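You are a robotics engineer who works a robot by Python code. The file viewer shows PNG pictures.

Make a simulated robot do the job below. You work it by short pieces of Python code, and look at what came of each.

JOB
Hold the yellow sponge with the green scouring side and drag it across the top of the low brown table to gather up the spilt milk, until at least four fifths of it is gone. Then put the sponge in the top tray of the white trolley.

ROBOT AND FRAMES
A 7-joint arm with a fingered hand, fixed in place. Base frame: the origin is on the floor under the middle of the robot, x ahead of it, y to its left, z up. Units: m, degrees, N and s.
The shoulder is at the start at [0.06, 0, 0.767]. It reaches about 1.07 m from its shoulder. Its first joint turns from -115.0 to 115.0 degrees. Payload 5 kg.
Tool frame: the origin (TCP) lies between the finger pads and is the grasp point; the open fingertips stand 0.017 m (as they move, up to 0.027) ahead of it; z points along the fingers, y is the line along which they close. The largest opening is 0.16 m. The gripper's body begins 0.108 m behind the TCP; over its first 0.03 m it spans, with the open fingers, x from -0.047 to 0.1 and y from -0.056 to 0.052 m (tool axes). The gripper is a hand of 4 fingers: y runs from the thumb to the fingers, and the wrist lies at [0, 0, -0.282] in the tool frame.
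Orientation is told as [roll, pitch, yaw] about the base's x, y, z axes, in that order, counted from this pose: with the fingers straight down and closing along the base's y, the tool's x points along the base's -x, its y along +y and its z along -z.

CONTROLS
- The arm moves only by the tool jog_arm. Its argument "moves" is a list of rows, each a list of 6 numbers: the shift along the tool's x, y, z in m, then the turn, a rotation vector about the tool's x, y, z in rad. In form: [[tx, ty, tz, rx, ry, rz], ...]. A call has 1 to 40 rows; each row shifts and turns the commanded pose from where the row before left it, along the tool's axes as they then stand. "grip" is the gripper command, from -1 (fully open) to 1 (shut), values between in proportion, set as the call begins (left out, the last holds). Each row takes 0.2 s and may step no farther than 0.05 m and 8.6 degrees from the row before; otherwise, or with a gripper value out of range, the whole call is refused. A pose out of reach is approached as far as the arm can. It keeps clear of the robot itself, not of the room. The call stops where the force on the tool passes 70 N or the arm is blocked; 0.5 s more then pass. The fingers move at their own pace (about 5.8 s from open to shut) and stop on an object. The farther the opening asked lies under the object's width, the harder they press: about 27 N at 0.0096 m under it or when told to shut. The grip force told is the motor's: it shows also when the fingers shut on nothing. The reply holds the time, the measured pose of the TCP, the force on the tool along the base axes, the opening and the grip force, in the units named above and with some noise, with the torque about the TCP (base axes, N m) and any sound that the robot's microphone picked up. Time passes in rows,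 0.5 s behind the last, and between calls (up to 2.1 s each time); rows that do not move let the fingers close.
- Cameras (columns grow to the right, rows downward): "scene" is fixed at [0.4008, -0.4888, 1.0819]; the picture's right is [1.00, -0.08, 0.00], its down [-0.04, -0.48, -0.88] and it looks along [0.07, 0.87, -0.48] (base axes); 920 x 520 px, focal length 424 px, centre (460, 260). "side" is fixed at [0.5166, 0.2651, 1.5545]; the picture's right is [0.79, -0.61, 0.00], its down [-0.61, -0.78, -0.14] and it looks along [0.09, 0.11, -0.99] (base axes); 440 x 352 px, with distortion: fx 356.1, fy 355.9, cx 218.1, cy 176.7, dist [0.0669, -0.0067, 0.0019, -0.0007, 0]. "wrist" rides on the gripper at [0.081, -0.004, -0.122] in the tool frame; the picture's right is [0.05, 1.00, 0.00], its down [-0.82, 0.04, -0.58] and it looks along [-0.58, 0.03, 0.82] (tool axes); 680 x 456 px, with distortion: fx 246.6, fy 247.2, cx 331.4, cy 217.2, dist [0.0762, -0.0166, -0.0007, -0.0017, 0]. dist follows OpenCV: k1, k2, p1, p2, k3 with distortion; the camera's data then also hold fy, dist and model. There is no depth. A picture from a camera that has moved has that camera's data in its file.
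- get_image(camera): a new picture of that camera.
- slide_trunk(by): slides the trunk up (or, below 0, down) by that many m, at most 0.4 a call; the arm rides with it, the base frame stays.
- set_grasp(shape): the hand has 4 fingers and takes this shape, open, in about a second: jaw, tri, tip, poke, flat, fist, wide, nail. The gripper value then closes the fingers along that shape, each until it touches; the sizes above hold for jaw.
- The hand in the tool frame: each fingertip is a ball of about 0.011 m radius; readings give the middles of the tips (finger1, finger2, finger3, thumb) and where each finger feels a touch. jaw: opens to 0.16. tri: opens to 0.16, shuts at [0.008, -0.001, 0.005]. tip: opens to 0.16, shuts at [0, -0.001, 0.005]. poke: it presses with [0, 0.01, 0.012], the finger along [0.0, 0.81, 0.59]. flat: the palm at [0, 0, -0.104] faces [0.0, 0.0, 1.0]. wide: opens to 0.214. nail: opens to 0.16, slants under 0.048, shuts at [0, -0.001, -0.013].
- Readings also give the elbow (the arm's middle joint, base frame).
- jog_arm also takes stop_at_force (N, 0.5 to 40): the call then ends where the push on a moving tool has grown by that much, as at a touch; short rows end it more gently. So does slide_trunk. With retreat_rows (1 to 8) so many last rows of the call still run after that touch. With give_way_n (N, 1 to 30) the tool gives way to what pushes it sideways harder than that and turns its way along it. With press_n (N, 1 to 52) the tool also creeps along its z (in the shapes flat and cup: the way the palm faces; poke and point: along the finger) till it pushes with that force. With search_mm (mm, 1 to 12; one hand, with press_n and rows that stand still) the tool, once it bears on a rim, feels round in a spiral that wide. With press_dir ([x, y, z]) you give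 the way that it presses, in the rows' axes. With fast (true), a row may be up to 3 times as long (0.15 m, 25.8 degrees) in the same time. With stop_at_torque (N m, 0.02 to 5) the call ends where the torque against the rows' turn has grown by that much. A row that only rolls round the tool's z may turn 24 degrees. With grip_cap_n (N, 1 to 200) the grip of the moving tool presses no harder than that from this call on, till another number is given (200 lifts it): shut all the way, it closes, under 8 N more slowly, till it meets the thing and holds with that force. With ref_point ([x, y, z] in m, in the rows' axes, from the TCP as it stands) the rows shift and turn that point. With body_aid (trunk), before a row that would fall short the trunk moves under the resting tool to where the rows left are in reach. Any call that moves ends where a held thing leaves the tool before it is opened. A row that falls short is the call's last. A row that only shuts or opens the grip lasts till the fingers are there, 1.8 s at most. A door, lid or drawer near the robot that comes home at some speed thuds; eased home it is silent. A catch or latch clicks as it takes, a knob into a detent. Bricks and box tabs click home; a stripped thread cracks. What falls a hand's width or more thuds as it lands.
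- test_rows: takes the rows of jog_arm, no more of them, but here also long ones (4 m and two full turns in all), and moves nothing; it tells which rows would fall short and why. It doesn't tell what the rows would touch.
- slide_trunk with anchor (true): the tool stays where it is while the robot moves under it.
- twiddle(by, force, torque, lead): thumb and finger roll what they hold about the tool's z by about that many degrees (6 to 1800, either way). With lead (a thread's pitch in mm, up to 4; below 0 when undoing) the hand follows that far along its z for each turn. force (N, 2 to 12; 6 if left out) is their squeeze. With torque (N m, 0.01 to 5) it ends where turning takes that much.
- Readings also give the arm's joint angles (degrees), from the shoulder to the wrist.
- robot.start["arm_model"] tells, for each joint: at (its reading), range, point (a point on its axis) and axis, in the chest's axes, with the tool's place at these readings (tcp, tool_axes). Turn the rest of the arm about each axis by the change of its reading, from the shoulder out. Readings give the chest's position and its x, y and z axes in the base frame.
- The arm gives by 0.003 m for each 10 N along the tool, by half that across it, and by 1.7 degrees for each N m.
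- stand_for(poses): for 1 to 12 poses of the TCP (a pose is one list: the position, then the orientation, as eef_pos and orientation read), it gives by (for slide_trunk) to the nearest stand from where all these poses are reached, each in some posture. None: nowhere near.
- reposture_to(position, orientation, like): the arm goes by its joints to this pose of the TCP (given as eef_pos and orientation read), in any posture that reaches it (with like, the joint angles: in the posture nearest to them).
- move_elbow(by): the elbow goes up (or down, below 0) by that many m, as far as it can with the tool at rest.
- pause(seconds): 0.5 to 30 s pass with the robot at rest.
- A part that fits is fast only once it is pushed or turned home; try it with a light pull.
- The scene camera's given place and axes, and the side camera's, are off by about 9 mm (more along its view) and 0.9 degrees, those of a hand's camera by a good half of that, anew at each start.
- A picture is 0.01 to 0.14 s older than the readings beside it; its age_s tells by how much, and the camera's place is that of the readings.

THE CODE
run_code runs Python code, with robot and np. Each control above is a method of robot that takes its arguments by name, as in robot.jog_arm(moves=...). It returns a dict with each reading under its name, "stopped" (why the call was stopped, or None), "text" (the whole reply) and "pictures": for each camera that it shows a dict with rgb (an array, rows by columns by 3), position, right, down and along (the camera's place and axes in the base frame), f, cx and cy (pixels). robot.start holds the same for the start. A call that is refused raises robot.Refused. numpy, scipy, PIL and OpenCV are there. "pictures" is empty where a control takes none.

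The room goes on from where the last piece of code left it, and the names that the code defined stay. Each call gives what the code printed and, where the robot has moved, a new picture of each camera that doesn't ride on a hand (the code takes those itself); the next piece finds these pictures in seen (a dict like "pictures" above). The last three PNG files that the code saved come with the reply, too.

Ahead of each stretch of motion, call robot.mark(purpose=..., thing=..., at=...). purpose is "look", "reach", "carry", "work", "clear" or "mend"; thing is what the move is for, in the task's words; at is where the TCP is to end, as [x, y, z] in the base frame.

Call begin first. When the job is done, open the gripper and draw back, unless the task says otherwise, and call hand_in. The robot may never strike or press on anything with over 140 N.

Request:
begin()

```text
The code runs in /workdir/runs/start0.
clock: 0.0
eef_pos: [0.1957, 0.4411, 0.775]
orientation: [-0.1, -0.1, 0.0]
force: [0.0, 0.3, 0.5]
moment: [0.0, 0.01, 0.01]
width: 0.1599
grip_force: 0.0
shape: jaw
fingertips: [[0.0302, 0.0905, 0.0073], [-0.0001, 0.0895, 0.0072], [-0.0299, 0.0907, 0.0067], [-0.0001, -0.0917, 0.004]]
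joint angles: [-47.7, 6.2, 27.1, 103.6, -27.3, 84.1, -38.6]
elbow: [0.0985, 0.069, 1.1485]
trunk travel left (down, up): [-0.376, 0.614]
chest position: [-0.0004, -0.0002, 0.7678]
chest axes: [[1.0, 0.0004, 0.0], [-0.0004, 1.0, -0.0002], [0.0, 0.0002, 1.0]]
at 0 s; pictures: scene, side
```

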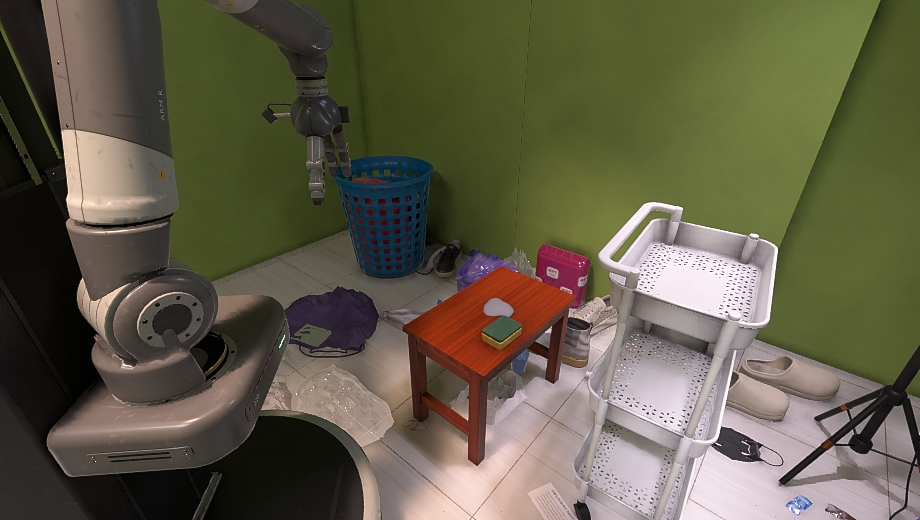

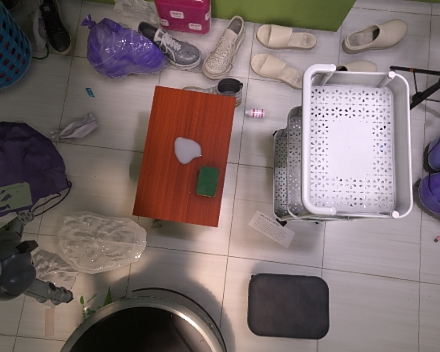

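```python
import cv2, numpy as np
from PIL import Image
S=robot.start
print(S.keys())
for k,v in S.items():
    if k not in('pictures','text'): print(k,v)
for c,p in S['pictures'].items():
    print(c,{k:v for k,v in p.items() if k!='rgb'})
def crop(p,x0,y0,x1,y1,s,name):
    im=Image.fromarray(np.asarray(p['rgb']).astype(np.uint8)).crop((x0,y0,x1,y1)).resize(((x1-x0)*s,(y1-y0)*s),Image.BICUBIC); im.save(name)
crop(S['pictures']['scene'],390,250,590,400,6,'a.png')
crop(S['pictures']['side'],120,75,250,240,7,'b.png')
```

```text
dict_keys(['stopped', 'text', 'clock', 'eef_pos', 'orientation', 'force', 'moment', 'width', 'grip_force', 'shape', 'fingertips', 'joint angles', 'elbow', 'trunk travel left (down, up)', 'chest position', 'chest axes', 'pictures', 'arm_model'])
stopped None
clock 0.0
eef_pos [0.1957, 0.4411, 0.775]
orientation [-0.1, -0.1, 0.0]
force [0.0, 0.3, 0.5]
moment [0.0, 0.01, 0.01]
width 0.1599
grip_force 0.0
shape jaw
fingertips [[0.0302, 0.0905, 0.0073], [-0.0001, 0.0895, 0.0072], [-0.0299, 0.0907, 0.0067], [-0.0001, -0.0917, 0.004]]
joint angles [-47.7, 6.2, 27.1, 103.6, -27.3, 84.1, -38.6]
elbow [0.0985, 0.069, 1.1485]
trunk travel left (down, up) [-0.376, 0.614]
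chest position [-0.0004, -0.0002, 0.7678]
chest axes [[1.0, 0.0004, 0.0], [-0.0004, 1.0, -0.0002], [0.0, 0.0002, 1.0]]
arm_model {'at': [-47.72, 6.24, 27.11, 103.55, -27.3, 84.1, -38.63], 'range': [[-112.0, 112.0], [-18.0, 155.0], [-147.0, 147.0], [2.0, 147.0], [-164.0, 164.0], [-164.0, 164.0], [-172.0, 172.0]], 'point': [[0.06, -0.0001, -0.0999], [0.06, -0.0001, 0.0001], [0.0685, 0.0092, 0.1154], [0.0985, 0.0689, 0.3808], [0.1331, 0.1961, 0.3771], [0.1955, 0.4409, 0.2897], [0.1956, 0.4409, 0.2197]], 'axis': [[0.0, 0.0002, -1.0], [-0.7399, 0.6727, 0.0001], [0.0731, 0.0802, 0.9941], [-0.9634, 0.2635, 0.0495], [0.2337, 0.9158, -0.3267], [-0.6766, 0.5404, -0.5002], [0.0004, 0.0004, -1.0]], 'slides': [False, False, False, False, False, False, False], 'tcp': [0.1956, 0.441, 0.008], 'tool_axes': [[-1.0, -0.0006, -0.0004], [-0.0006, 1.0, 0.0004], [0.0004, 0.0004, -1.0]]}
scene {'position': array([ 0.4008, -0.4888,  1.0819]), 'right': array([ 0.997 , -0.0768,  0.    ]), 'down': array([-0.0369, -0.4795, -0.8768]), 'along': array([ 0.0673,  0.8742, -0.4809]), 'f': 423.6, 'cx': 460.0, 'cy': 260.0, 'age_s': 0.127}
wrist {'position': array([0.1149, 0.4368, 0.8979]), 'right': array([-5.290e-02,  9.986e-01,  1.000e-04]), 'down': array([0.815 , 0.0431, 0.5779]), 'along': array([ 0.577 ,  0.0306, -0.8161]), 'f': 246.6, 'cx': 331.4, 'cy': 217.2, 'fy': 247.2, 'dist': array([ 0.0762, -0.0166, -0.0007, -0.0017,  0.    ]), 'model': 'radial', 'age_s': 0.119}
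side {'position': array([0.5166, 0.2651, 1.5545]), 'right': array([ 0.7908, -0.6121,  0.    ]), 'down': array([-0.6061, -0.7831, -0.1396]), 'along': array([ 0.0855,  0.1104, -0.9902]), 'f': 356.1, 'cx': 218.1, 'cy': 176.7, 'fy': 355.9, 'dist': array([ 0.0669, -0.0067,  0.0019, -0.0007,  0.    ]), 'model': 'radial', 'age_s': 0.124}
at 0 s; pictures: a.png, b.png
```

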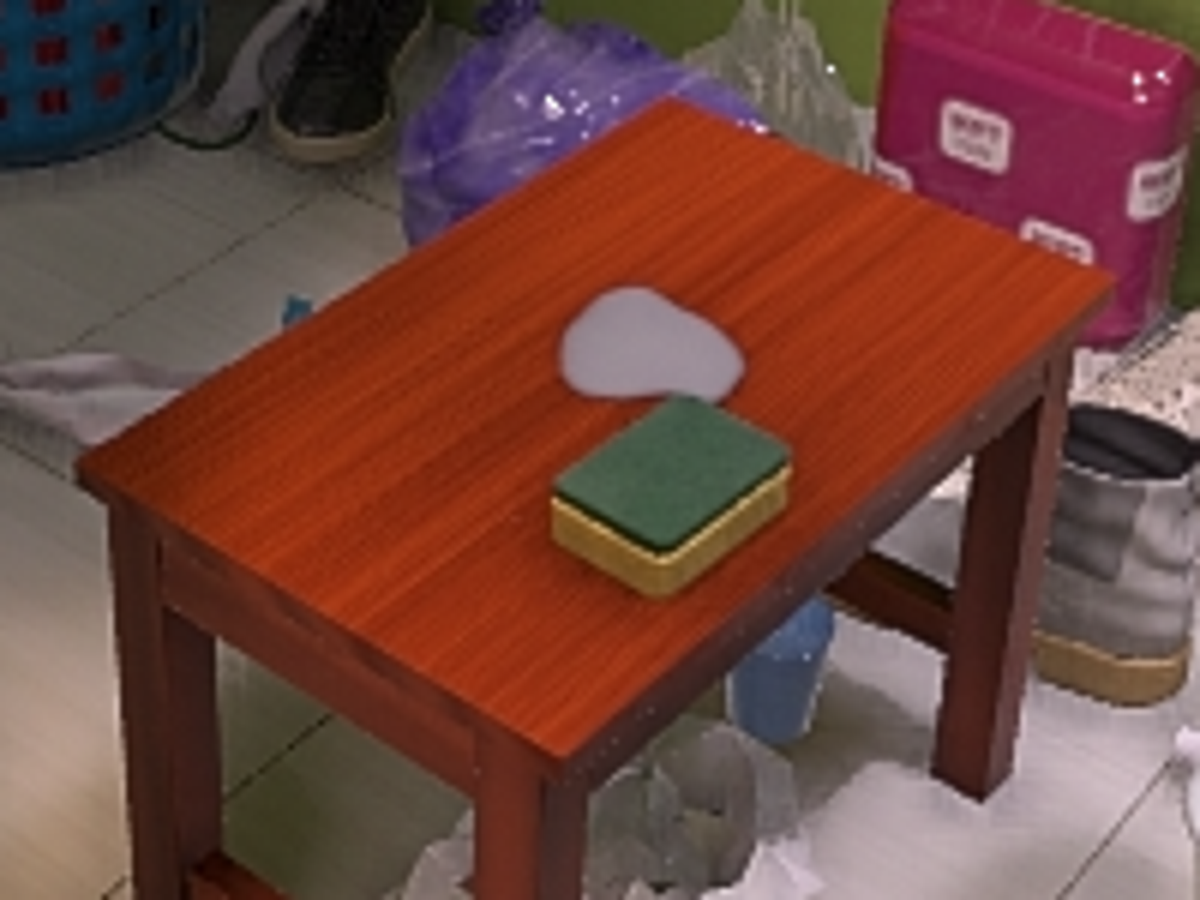

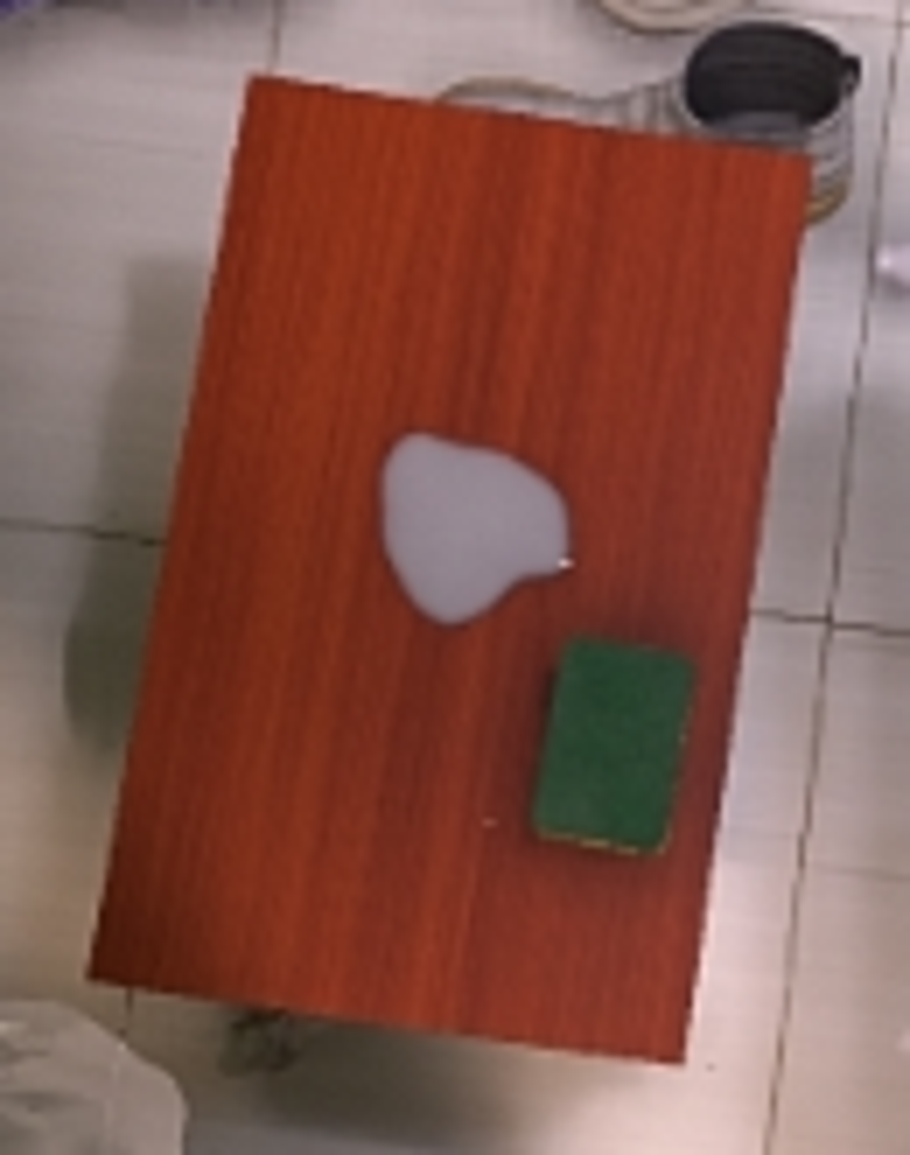

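```python
def ray(p,u,v):
    fx=p['f'];fy=p.get('fy',fx)
    if 'dist' in p:
        K=np.array([[fx,0,p['cx']],[0,fy,p['cy']],[0,0,1.]])
        x,y=cv2.undistortPoints(np.array([[[u,v]]],float),K,np.array(p['dist'],float))[0,0]
    else: x,y=(u-p['cx'])/fx,(v-p['cy'])/fy
    d=np.array(p['right'])*x+np.array(p['down'])*y+np.array(p['along'])
    return np.array(p['position'],float),d/np.linalg.norm(d)
def tri(*rays):
    A=np.zeros((3,3));b=np.zeros(3)
    for o,d in rays:
        M=np.eye(3)-np.outer(d,d);A+=M;b+=M@o
    X=np.linalg.solve(A,b)
    return X,[round(float(np.linalg.norm(np.cross(X-o,d))),4) for o,d in rays]
def onz(p,u,v,z):
    o,d=ray(p,u,v);return o+d*(z-o[2])/d[2]
def proj(p,X):
    X=np.atleast_2d(X)-np.array(p['position'])
    c=np.stack([X@p['right'],X@p['down'],X@p['along']],1)
    fx=p['f'];fy=p.get('fy',fx)
    K=np.array([[fx,0,p['cx']],[0,fy,p['cy']],[0,0,1.]])
    return cv2.projectPoints(c,np.zeros(3),np.zeros(3),K,np.array(p.get('dist',np.zeros(5)),float))[0][:,0]
P0=S['pictures'];sc=P0['scene'];sd=P0['side']
A=lambda x,y:(390+x/6-.5,250+y/6-.5)
B=lambda x,y:(120+x/7-.5,75+y/7-.5)
pairs={'t_farleft':((672,97),(250,75)),'t_farright':((1114,277),(812,156)),'t_nearright':((560,760),(684,1063)),'t_nearleft':((76,463),(88,977)),
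's_fl':((680,390),(565,634)),'s_fr':((797,450),(698,654)),'s_nr':((660,555),(663,850)),'s_nl':((548,486),(532,828))}
for k,(a,b) in pairs.items():
    X,e=tri(ray(sc,*A(*a)),ray(sd,*B(*b)));print(k,X.round(4),e)
crop(sc,570,185,800,365,5,'a.png')
crop(sd,260,50,430,235,6,'b.png')
crop(P0['wrist'],0,0,680,456,2,'c.png')
```

```text
t_farleft [0.6456 0.7939 0.3474] [0.0004, 0.0004]
t_farright [0.8441 0.5872 0.3477] [0.0004, 0.0004]
t_nearright [0.5151 0.2686 0.342 ] [0.0005, 0.0005]
t_nearleft [0.313  0.4772 0.3429] [0.0013, 0.0013]
s_fl [0.5945 0.464  0.3789] [0.0003, 0.0003]
s_fr [0.6397 0.4176 0.3769] [0.0002, 0.0002]
s_nr [0.5682 0.3537 0.3738] [0.0007, 0.0007]
s_nl [0.5253 0.3997 0.3774] [0.0007, 0.0007]
at 0 s; pictures: a.png, b.png, c.png
```

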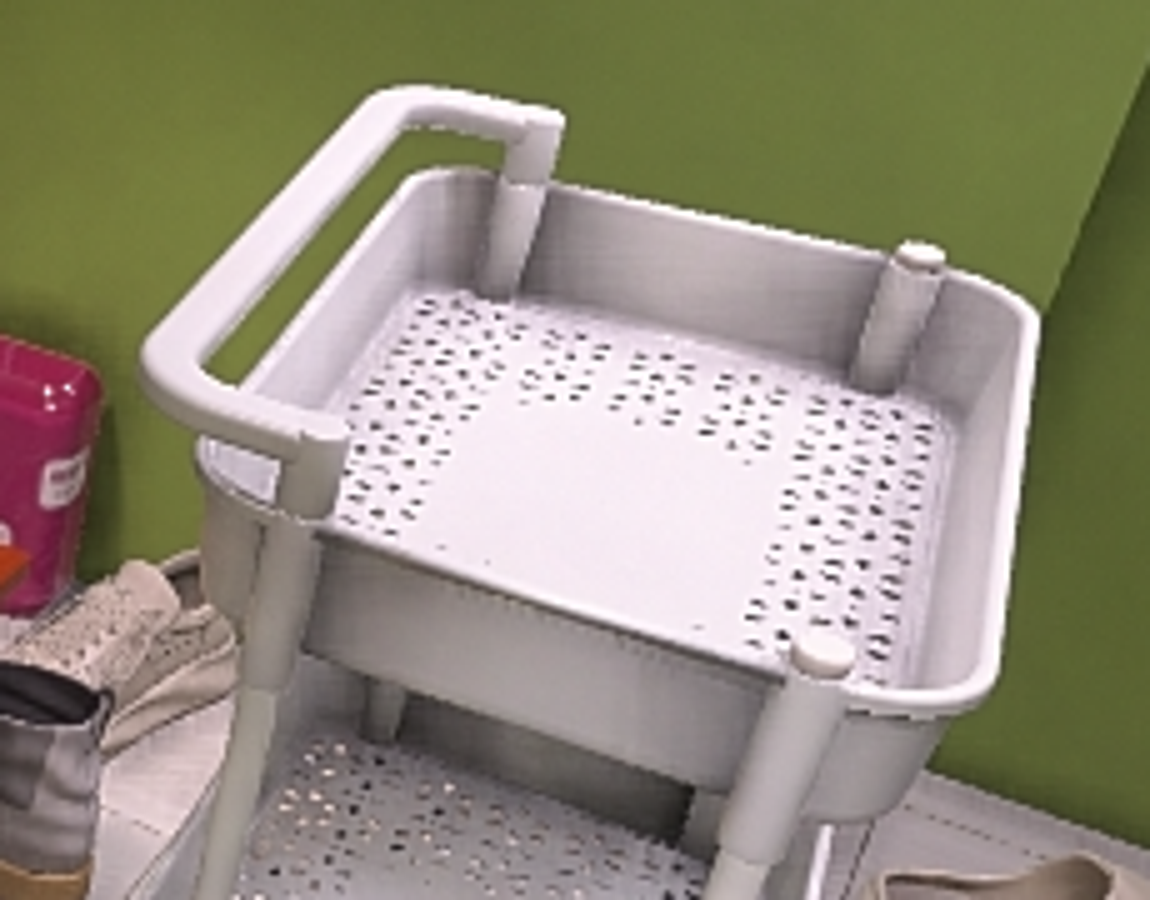

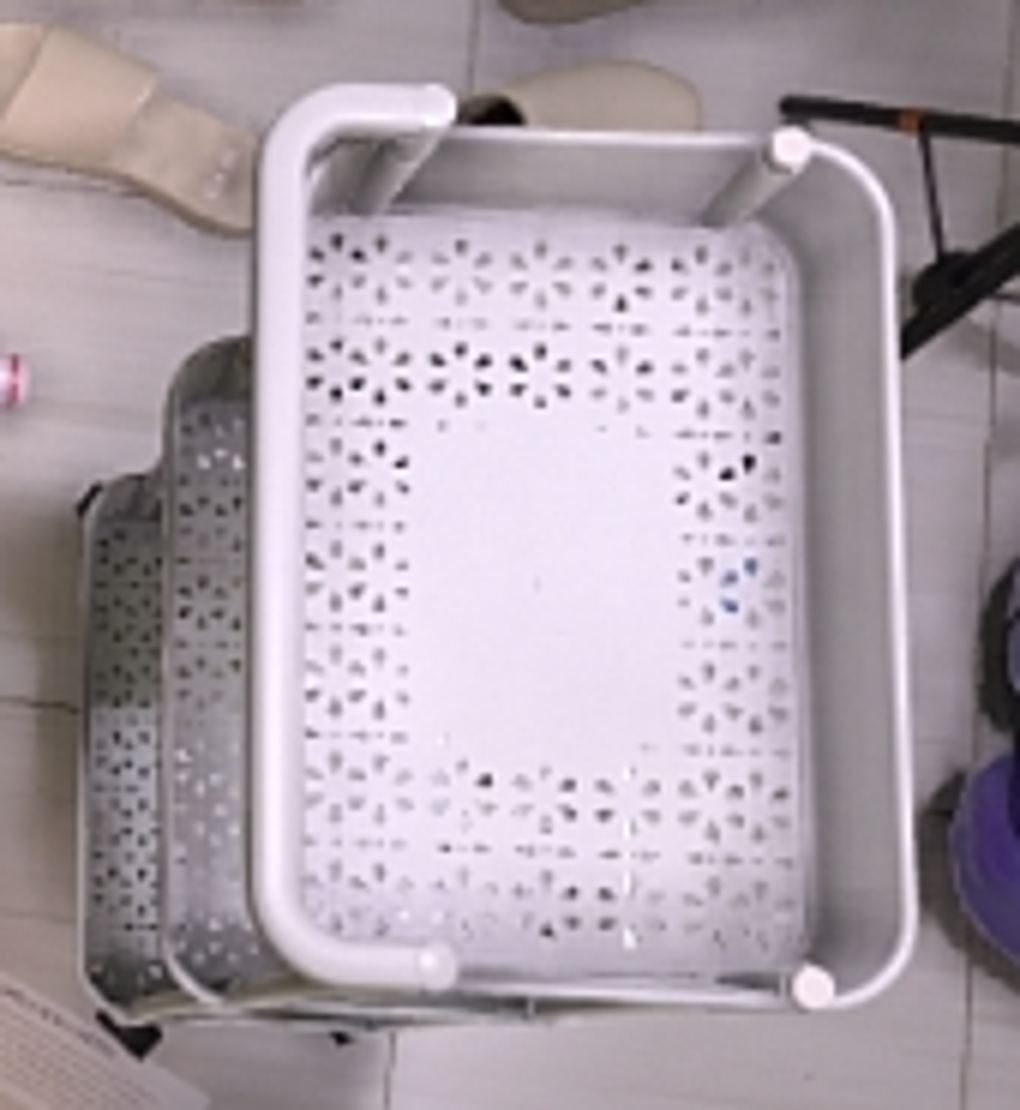

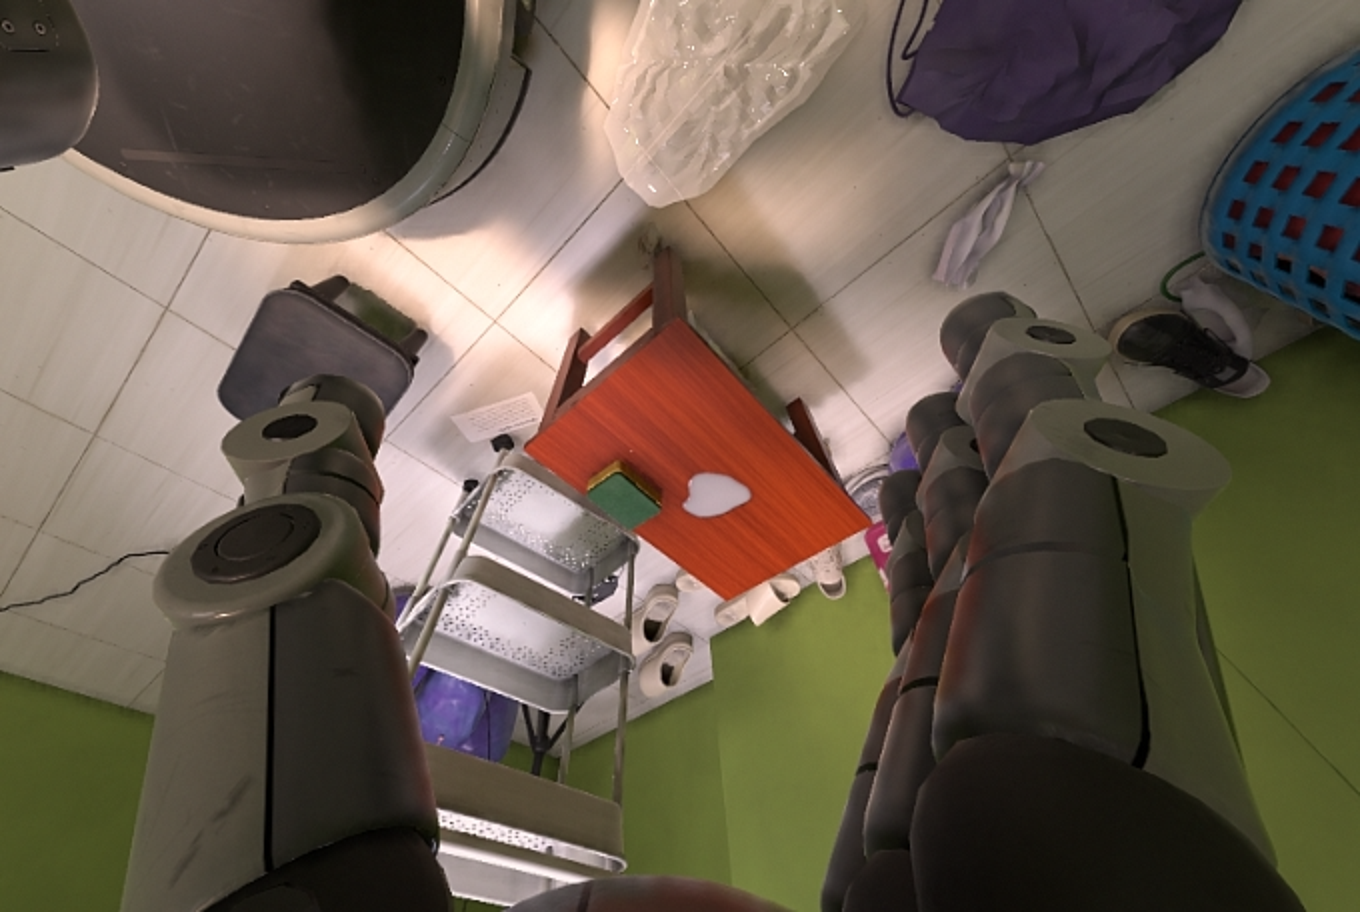

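```python
A2=lambda x,y:(570+x/5-.5,185+y/5-.5)
B2=lambda x,y:(260+x/6-.5,50+y/6-.5)
tp={'h_far':((535,118),(435,103)),'h_near':((322,433),(436,965)),'p_far':((920,252),(790,147)),'p_near':((823,650),(815,987)),
'fl2':((560,378),(461,373)),'fl3':((648,398),(540,375)),'fl4':((742,422),(622,378)),'foot':((875,388),(718,220))}
for k,(a,b) in tp.items():
    X,e=tri(ray(sc,*A2(*a)),ray(sd,*B2(*b)));print(k,X.round(4),e)
wr=P0['wrist']
W=lambda x,y:(x/2-.5,y/2-.5)
for k,w in {'t_farleft':(872,525),'t_farright':(727,601),'t_nearright':(524,449),'t_nearleft':(678,318)}.items():
    a,b=pairs[k]
    X,e=tri(ray(sc,*A(*a)),ray(sd,*B(*b)),ray(wr,*W(*w)));print(k,X.round(4),e, onz(wr,*W(*w),.345).round(4))
for pt in [(410,435),(500,450),(560,500),(570,565),(515,580),(455,627),(410,590),(383,500)]:
    print(onz(sd,*B(*pt),.346).round(4))
# robot's own fingertips vs projection
from scipy.spatial.transform import Rotation as Rot
R0=np.diag([-1.,1,-1])
def Rof(o): return Rot.from_euler('xyz',o,degrees=True).as_matrix()@R0
tips=np.array(S['eef_pos'])+np.array(S['fingertips'])@Rof(S['orientation']).T
def mark(p,pts,box,s,name):
    x0,y0,x1,y1=box
    im=np.array(Image.fromarray(np.asarray(p['rgb']).astype(np.uint8)).crop(box).resize(((x1-x0)*s,(y1-y0)*s),Image.BICUBIC))
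    for u,v in proj(p,pts):
        cv2.circle(im,(int((u+.5-x0)*s),int((v+.5-y0)*s)),4,(0,255,255),-1)
    Image.fromarray(im).save(name)
mark(sc,tips,(270,110,380,220),8,'a.png');mark(sd,tips,(0,200,110,320),8,'b.png')
```

```text
h_far [0.9821 0.4048 0.7085] [0.0, 0.0]
h_near [0.7549 0.1313 0.7054] [0.0011, 0.0011]
p_far [1.1034 0.3008 0.6822] [0.0036, 0.0036]
p_near [0.8773 0.0284 0.679 ] [0.0028, 0.0028]
fl2 [0.9627 0.3131 0.6186] [0.0037, 0.0037]
fl3 [0.9899 0.2905 0.6196] [0.0043, 0.0043]
fl4 [1.0179 0.2668 0.6195] [0.0048, 0.0048]
foot [1.1011 0.2968 0.6161] [0.0046, 0.0046]
t_farleft [0.6456 0.7858 0.3549] [0.0029, 0.0046, 0.0041] [0.6586 0.7896 0.345 ]
t_farright [0.8437 0.5853 0.3527] [0.0032, 0.0015, 0.0036] [0.86   0.5892 0.345 ]
t_nearright [0.5189 0.2666 0.3546] [0.0092, 0.0038, 0.0107] [0.5392 0.2646 0.345 ]
t_nearleft [0.32   0.4667 0.3601] [0.01, 0.0077, 0.0104] [0.3371 0.4653 0.345 ]
[0.5971 0.5964 0.346 ]
[0.6278 0.563  0.346 ]
[0.636  0.5246 0.346 ]
[0.62   0.4955 0.346 ]
[0.5939 0.5061 0.346 ]
[0.5564 0.5054 0.346 ]
[0.55   0.5337 0.346 ]
[0.5667 0.5781 0.346 ]
at 0 s; pictures: a.png, b.png
```

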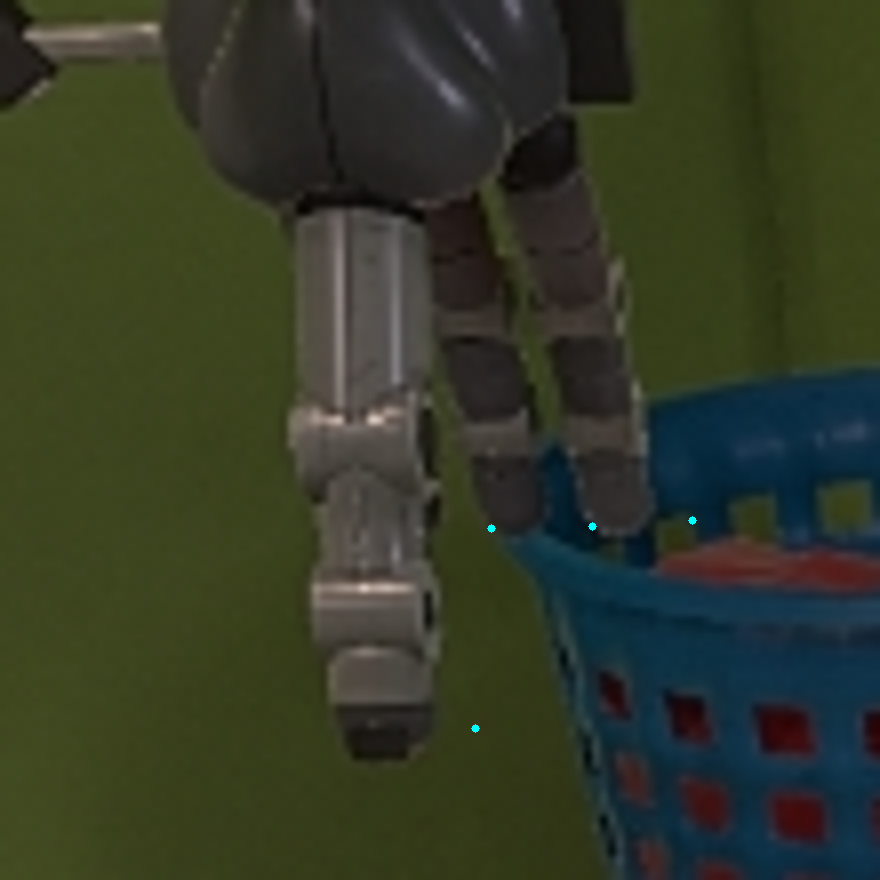

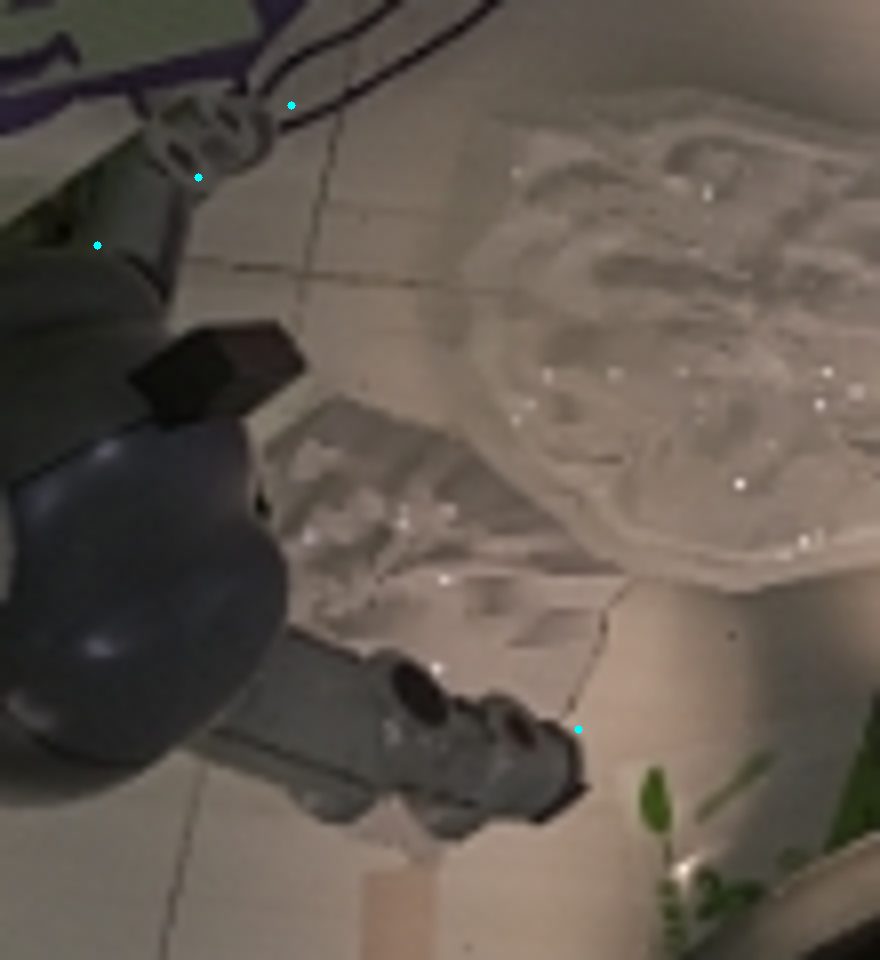

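```python
crop(sc,380,370,620,520,5,'a.png')
crop(sd,110,180,330,330,5,'b.png')
crop(wr,180,80,460,320,5,'c.png')
```

```text
at 0 s; pictures: a.png, b.png, c.png
```

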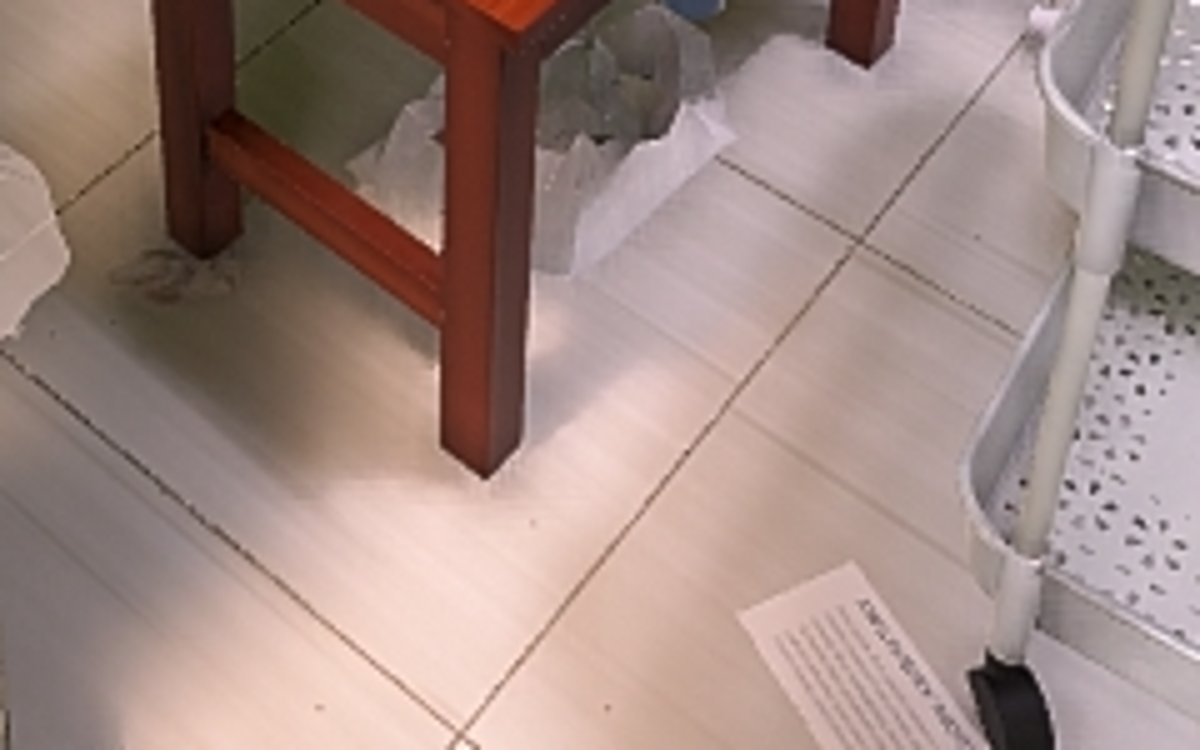

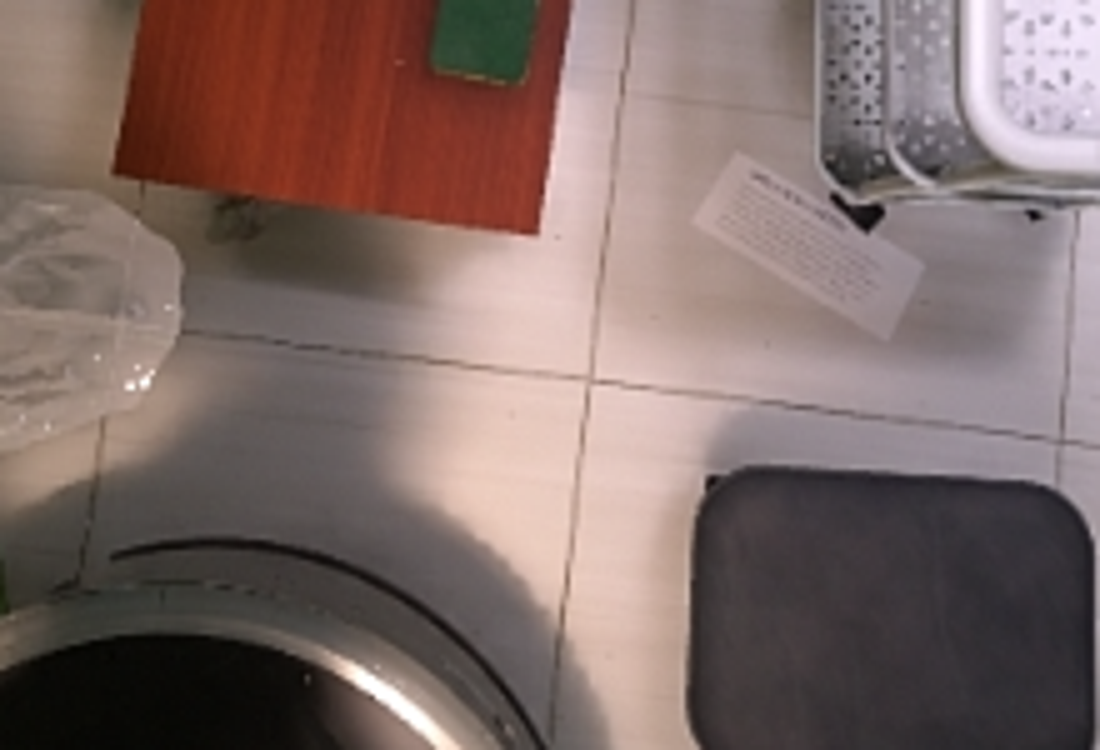

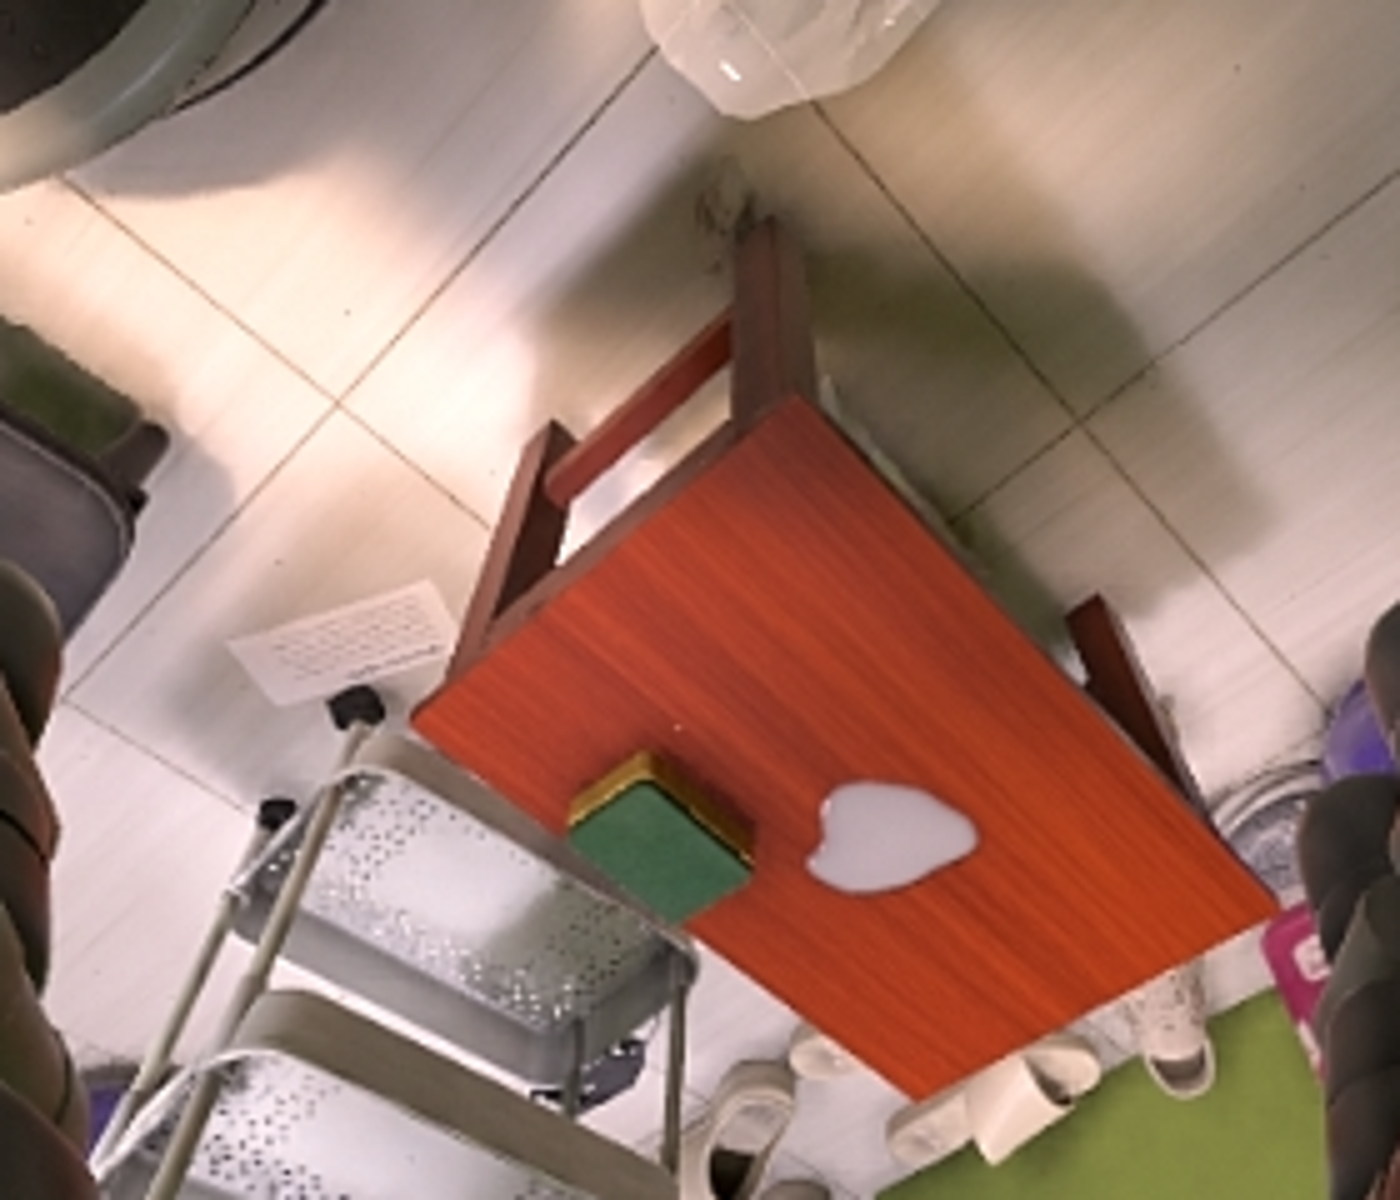

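```python
from scipy.optimize import least_squares
C=lambda x0,y0,s:(lambda x,y:(x0+x/s-.5,y0+y/s-.5))
A3=C(380,370,5);B3=C(110,180,5);W3=C(180,80,5);A4=C(270,110,8);B4=C(0,200,8)
views={'sc':(sc,0),'sd':(sd,1),'w0':(wr,2)}
obs=[] # (point, view, uv, sigma)
def add(n,v,uv,s=.6):obs.append((n,v,np.array(uv),s))
for k in ['t_farleft','t_farright','t_nearright','t_nearleft']:
    add(k,'sc',A(*pairs[k][0]));add(k,'sd',B(*pairs[k][1]))
for k,w in {'t_farleft':(1282,912),'t_farright':(917,1103),'t_nearright':(410,721),'t_nearleft':(796,398)}.items(): add(k,'w0',W3(*w))
for k,(a,b) in tp.items():
    if k!='foot': add(k,'sc',A2(*a),1);add(k,'sd',B2(*b),1)
add('f1','sc',A3(460,737));add('f1','sd',B3(591,379));add('f1','w0',W3(338,403))
add('f2','sc',A3(860,241));add('f2','sd',B(832,621))
add('f3','sc',A3(738,613));add('f3','sd',B3(692,221));add('f3','w0',W3(431,578))
add('f4','sc',A3(854,561));add('f4','sd',B3(738,151))
add('f5','sd',B3(889,341));add('f5','w0',W3(226,643))
add('f6','sd',B3(1061,440));add('f6','w0',W3(65,700))
add('thumb','sc',A4(385,715),1.5);add('fi2','sc',A4(512,498),1.5);add('fi3','sc',A4(615,498),1.5);add('thumb','sd',B4(545,775),1.5)
known={'thumb':tips[3],'fi2':tips[1],'fi3':tips[2]}
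def adj(p,d):
    Rm=np.stack([p['right'],p['down'],p['along']],1)
    U,_,Vt=np.linalg.svd(Rm);Rm=U@Vt
    R2=Rm@Rot.from_rotvec(d[3:]).as_matrix()
    q=dict(p);q['position']=np.array(p['position'])+Rm@d[:3];q['right'],q['down'],q['along']=R2.T;return q
def BA():
    names=sorted({o[0] for o in obs}-set(known))
    X0=[tri(*[ray(views[v][0],*uv) for n,v,uv,s in obs if n==k])[0] for k in names]
    sig=np.array([[.006,.006,.01,.011,.011,.011]]*2+[[.0035,.0035,.005,.006,.006,.006]])
    def res(x):
        D=x[:18].reshape(3,6);X=dict(zip(names,x[18:].reshape(-1,3)));X.update(known)
        V={k:adj(p,D[i]) for k,(p,i) in views.items()}
        r=[(proj(V[v],X[n])[0]-uv)/s for n,v,uv,s in obs]
        r.append((D/sig).ravel())
        r.append([X[n][2]/.001 for n in names if n[0]=='f' and n[1].isdigit()])
        tz=np.array([X[n][2] for n in names if n.startswith('t_')]);r.append((tz-tz.mean())/.0005)
        return np.concatenate(r)
    o=least_squares(res,np.r_[np.zeros(18),np.ravel(X0)],x_scale=.01)
    D=o.x[:18].reshape(3,6);X=dict(zip(names,o.x[18:].reshape(-1,3)))
    print('cost',o.cost,len(o.fun));print(D.round(4))
    for i,(n,v,uv,s) in enumerate(obs):
        if np.abs(o.fun[2*i:2*i+2]).max()>1.5:print('res',n,v,o.fun[2*i:2*i+2]*s)
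    return D,X,{k:adj(p,D[i]) for k,(p,i) in views.items()}
D,X,V=BA()
for k,v in X.items():print(k,v.round(4))
for k,(a,b) in pairs.items():
    if k[0]=='s':
        Y,e=tri(ray(V['sc'],*A(*a)),ray(V['sd'],*B(*b)));print(k,Y.round(4),e)
```

```text
cost 16.17230879890932 116
[[ 0.0104  0.0008  0.0184 -0.0001  0.0071 -0.0027]
 [-0.0031 -0.0028  0.002   0.0051  0.0148 -0.0027]
 [ 0.0029 -0.0012 -0.0038 -0.0017 -0.0019  0.0121]]
f1 [ 4.981e-01  1.411e-01 -1.000e-04]
f2 [ 0.7811  0.4275 -0.    ]
f3 [ 0.6501  0.1932 -0.    ]
f4 [7.195e-01 2.171e-01 1.000e-04]
f5 [ 0.7204  0.0121 -0.    ]
f6 [ 0.7849 -0.1377  0.    ]
fl2 [0.9762 0.3139 0.6187]
fl3 [1.0033 0.2913 0.6199]
fl4 [1.0313 0.2677 0.6201]
h_far [0.9959 0.407  0.7062]
h_near [0.766  0.1316 0.7054]
p_far [1.117  0.3027 0.6819]
p_near [0.8872 0.0296 0.6811]
t_farleft [0.6627 0.791  0.3487]
t_farright [0.8606 0.5864 0.3488]
t_nearleft [0.3348 0.4705 0.3489]
t_nearright [0.5322 0.2665 0.3488]
s_fl [0.6113 0.4615 0.3818] [0.0001, 0.0001]
s_fr [0.6559 0.4154 0.3803] [0.0001, 0.0001]
s_nr [0.5848 0.3516 0.3781] [0.0008, 0.0008]
s_nl [0.5426 0.3972 0.3811] [0.0003, 0.0003]
at 0 s; pictures: none, as the robot has not moved
```

```python
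ZT=.349
def milk_outline(p,q):
    im=np.asarray(p['rgb']).astype(int)
    m=np.zeros(im.shape[:2],np.uint8)
    tc=np.array([X[k] for k in['t_farleft','t_farright','t_nearright','t_nearleft']]);tc=tc.mean(0)+(tc-tc.mean(0))*.93
    cv2.fillPoly(m,[proj(q,tc).round().astype(np.int32)],1)
    k=((im[...,2]>95)&(im[...,0]>110)&(m>0)).astype(np.uint8)
    v,u=np.nonzero(k)
    return np.array([onz(q,a,b,ZT) for a,b in zip(u,v)])
M0=milk_outline(sd,V['sd']);print(len(M0),M0.mean(0))
yaw=42.4;eu=np.array([np.cos(np.radians(yaw)),np.sin(np.radians(yaw)),0]);ev=np.array([-eu[1],eu[0],0])
SP=np.array([.5986,.4064,ZT])
for nm,Q in [('milk',M0),('milk wrist',milk_outline(wr,V['w0']))]:
    print(nm,'u',((Q-SP)@eu).min(),((Q-SP)@eu).max(),'v',((Q-SP)@ev).min(),((Q-SP)@ev).max())
for k in X:
    if k[:2]=='t_':print(k,(X[k]-SP)@eu,(X[k]-SP)@ev)
def rows_from(poses,p,R):
    out=[]
    for q,Q in poses:
        out.append([*(R.T@(q-p)),*Rot.from_matrix(R.T@Q).as_rotvec()]);p,R=q,Q
    return [[float(a) for a in r] for r in out]
last=S
def cur(): return np.array(last['eef_pos']),Rof(last['orientation'])
up=np.array([0,0,1.])
for lean in(0,6,10):
    Rg=Rof([0,-lean,yaw]);g=SP+up*.028
    ps=[(g+up*.1,Rg),(g,Rg),(g+eu*.10,Rg),(g+eu*.10+ev*.17,Rg),(g+eu*.125+ev*.17,Rg),(g+eu*.125,Rg)]
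    print(lean,robot.test_rows(moves=rows_from(ps,*cur()))['text'])
for lean in(0,10,14,18):
    print(lean,robot.stand_for(poses=[[.865,.165,.647,0,-lean,15],[.85,.17,.78,0,-lean,15]])['text'])
```

```text
504 [0.60923801 0.53932386 0.349     ]
milk u 0.049074695387860606 0.13726250823389116 v 0.03785149944007476 0.1350073228721476
milk wrist u -0.03310344553295842 0.1390695409260274 v -0.038417834261594966 0.1351822169556749
t_farleft 0.30668102407574616 0.24073289695721503
t_farright 0.3148059659728659 -0.0437553606737897
t_nearleft -0.1516120845840052 0.22518061116495347
t_nearright -0.14338031180845592 -0.05850368884969433
0 would fall short: row 4, 5, 6 (row 4: the arm is stretched; short by 0.01 m and 0.0 degrees; no clear posture reaches the last pose from here; it does with the tool turned by [20.0, -22.0, 0.0] degrees about the base axes; with body_aid the robot looks for a place from which the rows are in reach)
fingertips at the last pose, as now bent (base frame): [[0.607, 0.538, 0.369], [0.63, 0.558, 0.369], [0.652, 0.578, 0.369], [0.752, 0.424, 0.372]]
6 every row is in reach
fingertips at the last pose, as now bent (base frame): [[0.608, 0.539, 0.366], [0.63, 0.559, 0.369], [0.652, 0.579, 0.373], [0.753, 0.424, 0.372]]
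10 every row is in reach
fingertips at the last pose, as now bent (base frame): [[0.609, 0.539, 0.364], [0.63, 0.559, 0.37], [0.652, 0.579, 0.375], [0.753, 0.424, 0.372]]
0 by: None
10 by: None
14 by: None
18 by: 0.2
at 0 s; pictures: scene, side
```

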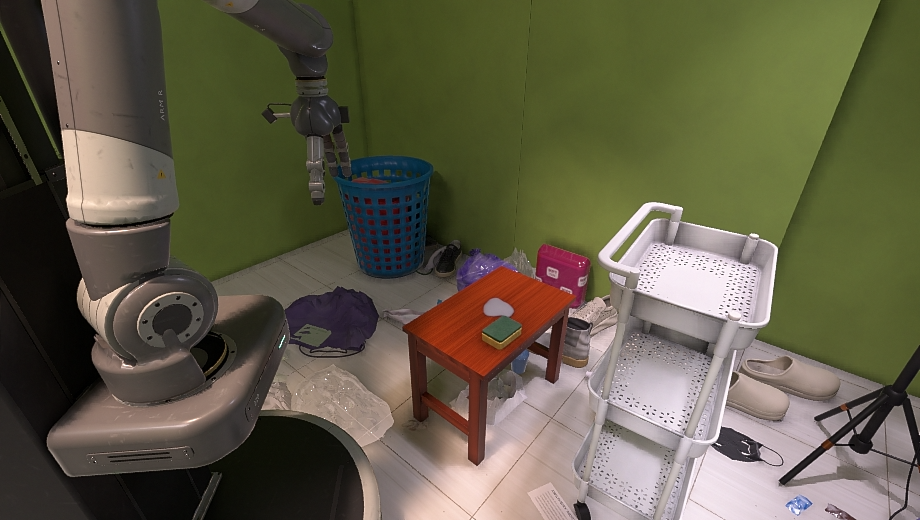

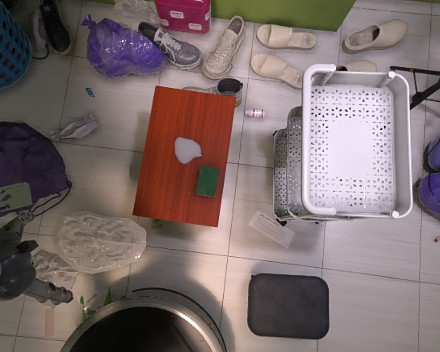

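```python
tn=(X['h_near']+X['p_near'])/2; tu=(X['h_far']+X['p_far'])/2-tn;tu[2]=0;print(np.linalg.norm(tu));tu/=np.linalg.norm(tu);tv=np.array([tu[1],-tu[0],0]);print(tn,tu)
for nm,pt,z in [('handle in',(305,560),.705),('handle out',(255,560),.70),('rim right',(900,560),.675),('floor right',(800,560),.619),('rim near',(620,992),.675),('floor near',(620,960),.619),('patchNL',(415,750),.619),('patchFR',(670,420),.619)]:
    q=onz(V['sd'],*B2(*pt),z);print(nm,q.round(3),round((q-tn)@tu,3),round((q-tn)@tv,3))
for xy in[(.85,.16),(.865,.165),(.88,.17)]:
    q=np.array([*xy,.647]);print(xy,round((q-tn)@tu,3),round((q-tn)@tv,3))
    for lean in(10,12,14,16,18,20):
        print('  ',lean,robot.stand_for(poses=[[*xy,.647,0,-lean,15]])['text'],'|',robot.test_rows(moves=rows_from([(np.array([.6,.4,.75]),Rof([0,-10,42])),(q,Rof([0,-lean,15]))],*cur()))['text'].split('\n')[0][:230])
```

```text
0.35784309113251594
[0.82661441 0.08058545 0.69325128] [0.64228535 0.76646561 0.        ]
handle in [0.832 0.289 0.705] 0.163 -0.13
handle out [0.817 0.301 0.7  ] 0.163 -0.149
rim right [1.038 0.139 0.675] 0.18 0.124
floor right [1.037 0.157 0.619] 0.193 0.112
rim near [0.828 0.073 0.675] -0.005 0.006
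floor near [0.857 0.071 0.619] 0.012 0.029
patchNL [0.847 0.195 0.619] 0.101 -0.058
patchFR [1.034 0.241 0.619] 0.256 0.056
(0.85, 0.16) 0.076 -0.033
   10 by: None | every row is in reach
   12 by: None | every row is in reach
   14 by: 0.1 | every row is in reach
   16 by: 0.1 | every row is in reach
   18 by: 0.1 | every row is in reach
   20 by: 0.1 | every row is in reach
(0.865, 0.165) 0.089 -0.025
   10 by: None | would fall short: row 2 (row 2: the arm is stretched; short by 0.014 m and 1.0 degrees; the last pose is in reach with the trunk moved by 0.05 m; with body_aid the robot looks for a place from which the rows are in reach)
   12 by: None | every row is in reach
   14 by: None | every row is in reach
   16 by: None | every row is in reach
   18 by: 0.1 | every row is in reach
   20 by: 0.1 | every row is in reach
(0.88, 0.17) 0.103 -0.017
   10 by: None | would fall short: row 2 (row 2: the arm is stretched; short by 0.044 m and 3.0 degrees; no clear posture reaches the last pose from here; it does with the tool turned by [26.0, -15.0, 4.0] degrees about the base axes; with body_ai
   12 by: None | would fall short: row 2 (row 2: the arm is stretched; short by 0.026 m and 2.0 degrees; the last pose is in reach with the trunk moved by 0.1 m; with body_aid the robot looks for a place from which the rows are in reach)
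   14 by: None | would fall short: row 2 (row 2: the arm is stretched; short by 0.007 m and 0.0 degrees; another posture of the arm reaches the last pose; with body_aid the robot looks for a place from which the rows are in reach)
   16 by: None | every row is in reach
   18 by: None | every row is in reach
   20 by: 0.1 | every row is in reach
at 0 s; pictures: scene, side
```

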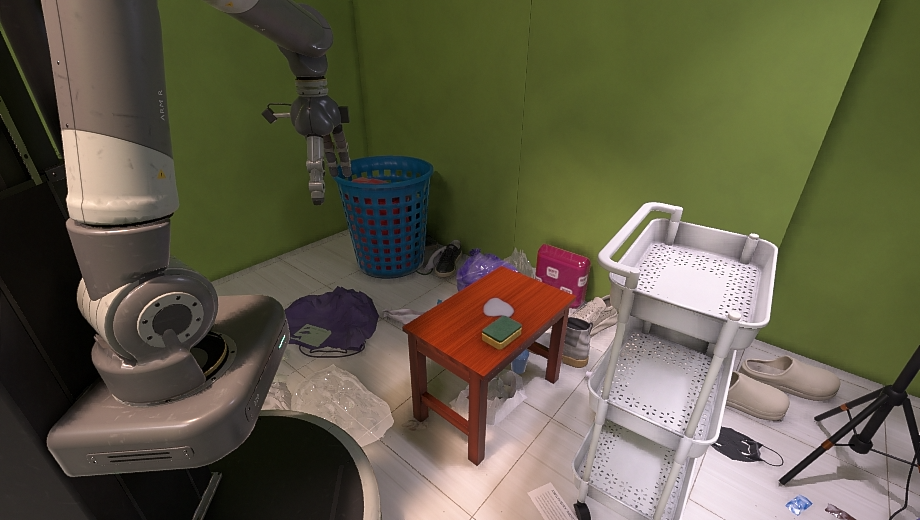

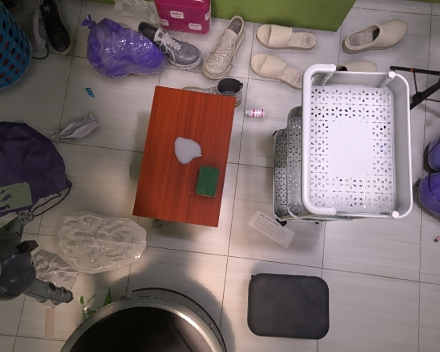

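```python
from scipy.spatial.transform import Slerp
from math import comb
def bez(ctrl,Ra,Rb,step=.04,n=None):
    ctrl=np.array(ctrl);k=len(ctrl)-1;t=np.linspace(0,1,400)
    c=sum(comb(k,i)*((1-t)**(k-i)*t**i)[:,None]*ctrl[i] for i in range(k+1))
    s=np.r_[0,np.cumsum(np.linalg.norm(np.diff(c,axis=0),axis=1))]
    ang=np.degrees(Rot.from_matrix(Ra.T@Rb).magnitude())
    n=n or int(np.ceil(max(1.5*s[-1]/step,1.5*ang/7,2)))
    sl=Slerp([0,1],Rot.from_matrix([Ra,Rb]));out=[]
    for i in range(1,n+1):
        a=i/n;a=a*a*(3-2*a)
        out.append((np.array([np.interp(a*s[-1],s,c[:,j]) for j in range(3)]),sl(a).as_matrix()))
    return out
def go(poses,**kw):
    global last
    last=robot.jog_arm(moves=rows_from(poses,*cur()),**kw);print(last['text']);return last
Rg=Rof([0,-10,yaw]);G=SP+up*.03
pre=G-Rg[:,2]*.075
p,R=cur()
robot.mark(purpose='reach',thing='yellow sponge with the green scouring side',at=[float(a) for a in pre])
go(bez([p,pre-Rg[:,2]*.17,pre],R,Rg,.045),grip=-.25)
w1=robot.get_image(camera='wrist')['pictures']['wrist']
cor=[SP+up*.031+eu*a*.0475+ev*b*.0315 for a in(-1,1) for b in(-1,1)]
mark(adj(w1,D[2]),np.array(cor+[X[k] for k in X if k[:2]=='t_']),(0,0,680,456),2,'c.png')
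```

```text
clock: 4.1
eef_pos: [0.5887, 0.398, 0.4525]
orientation: [0.0, -10.0, 42.2]
force: [-0.3, 0.1, -1.0]
moment: [-0.05, 0.03, 0.02]
width: 0.0995
grip_force: 0.2
shape: jaw
fingertips: [[0.0295, 0.0611, 0.0062], [0.0002, 0.0609, 0.0066], [-0.0296, 0.0604, 0.0063], [0.0003, -0.063, 0.0042]]
joint angles: [-23.7, 50.5, 18.6, 88.4, -33.6, 40.2, -89.8]
elbow: [0.35, 0.1407, 0.9818]
joints allow a turn about the tool's z of: [340.0, -100.0]
trunk travel left (down, up): [-0.376, 0.614]
chest position: [-0.0003, -0.0002, 0.7678]
chest axes: [[1.0, 0.0, -0.0001], [0.0, 1.0, -0.0003], [0.0001, 0.0003, 1.0]]
at 4 s; pictures: scene, side, c.png
```

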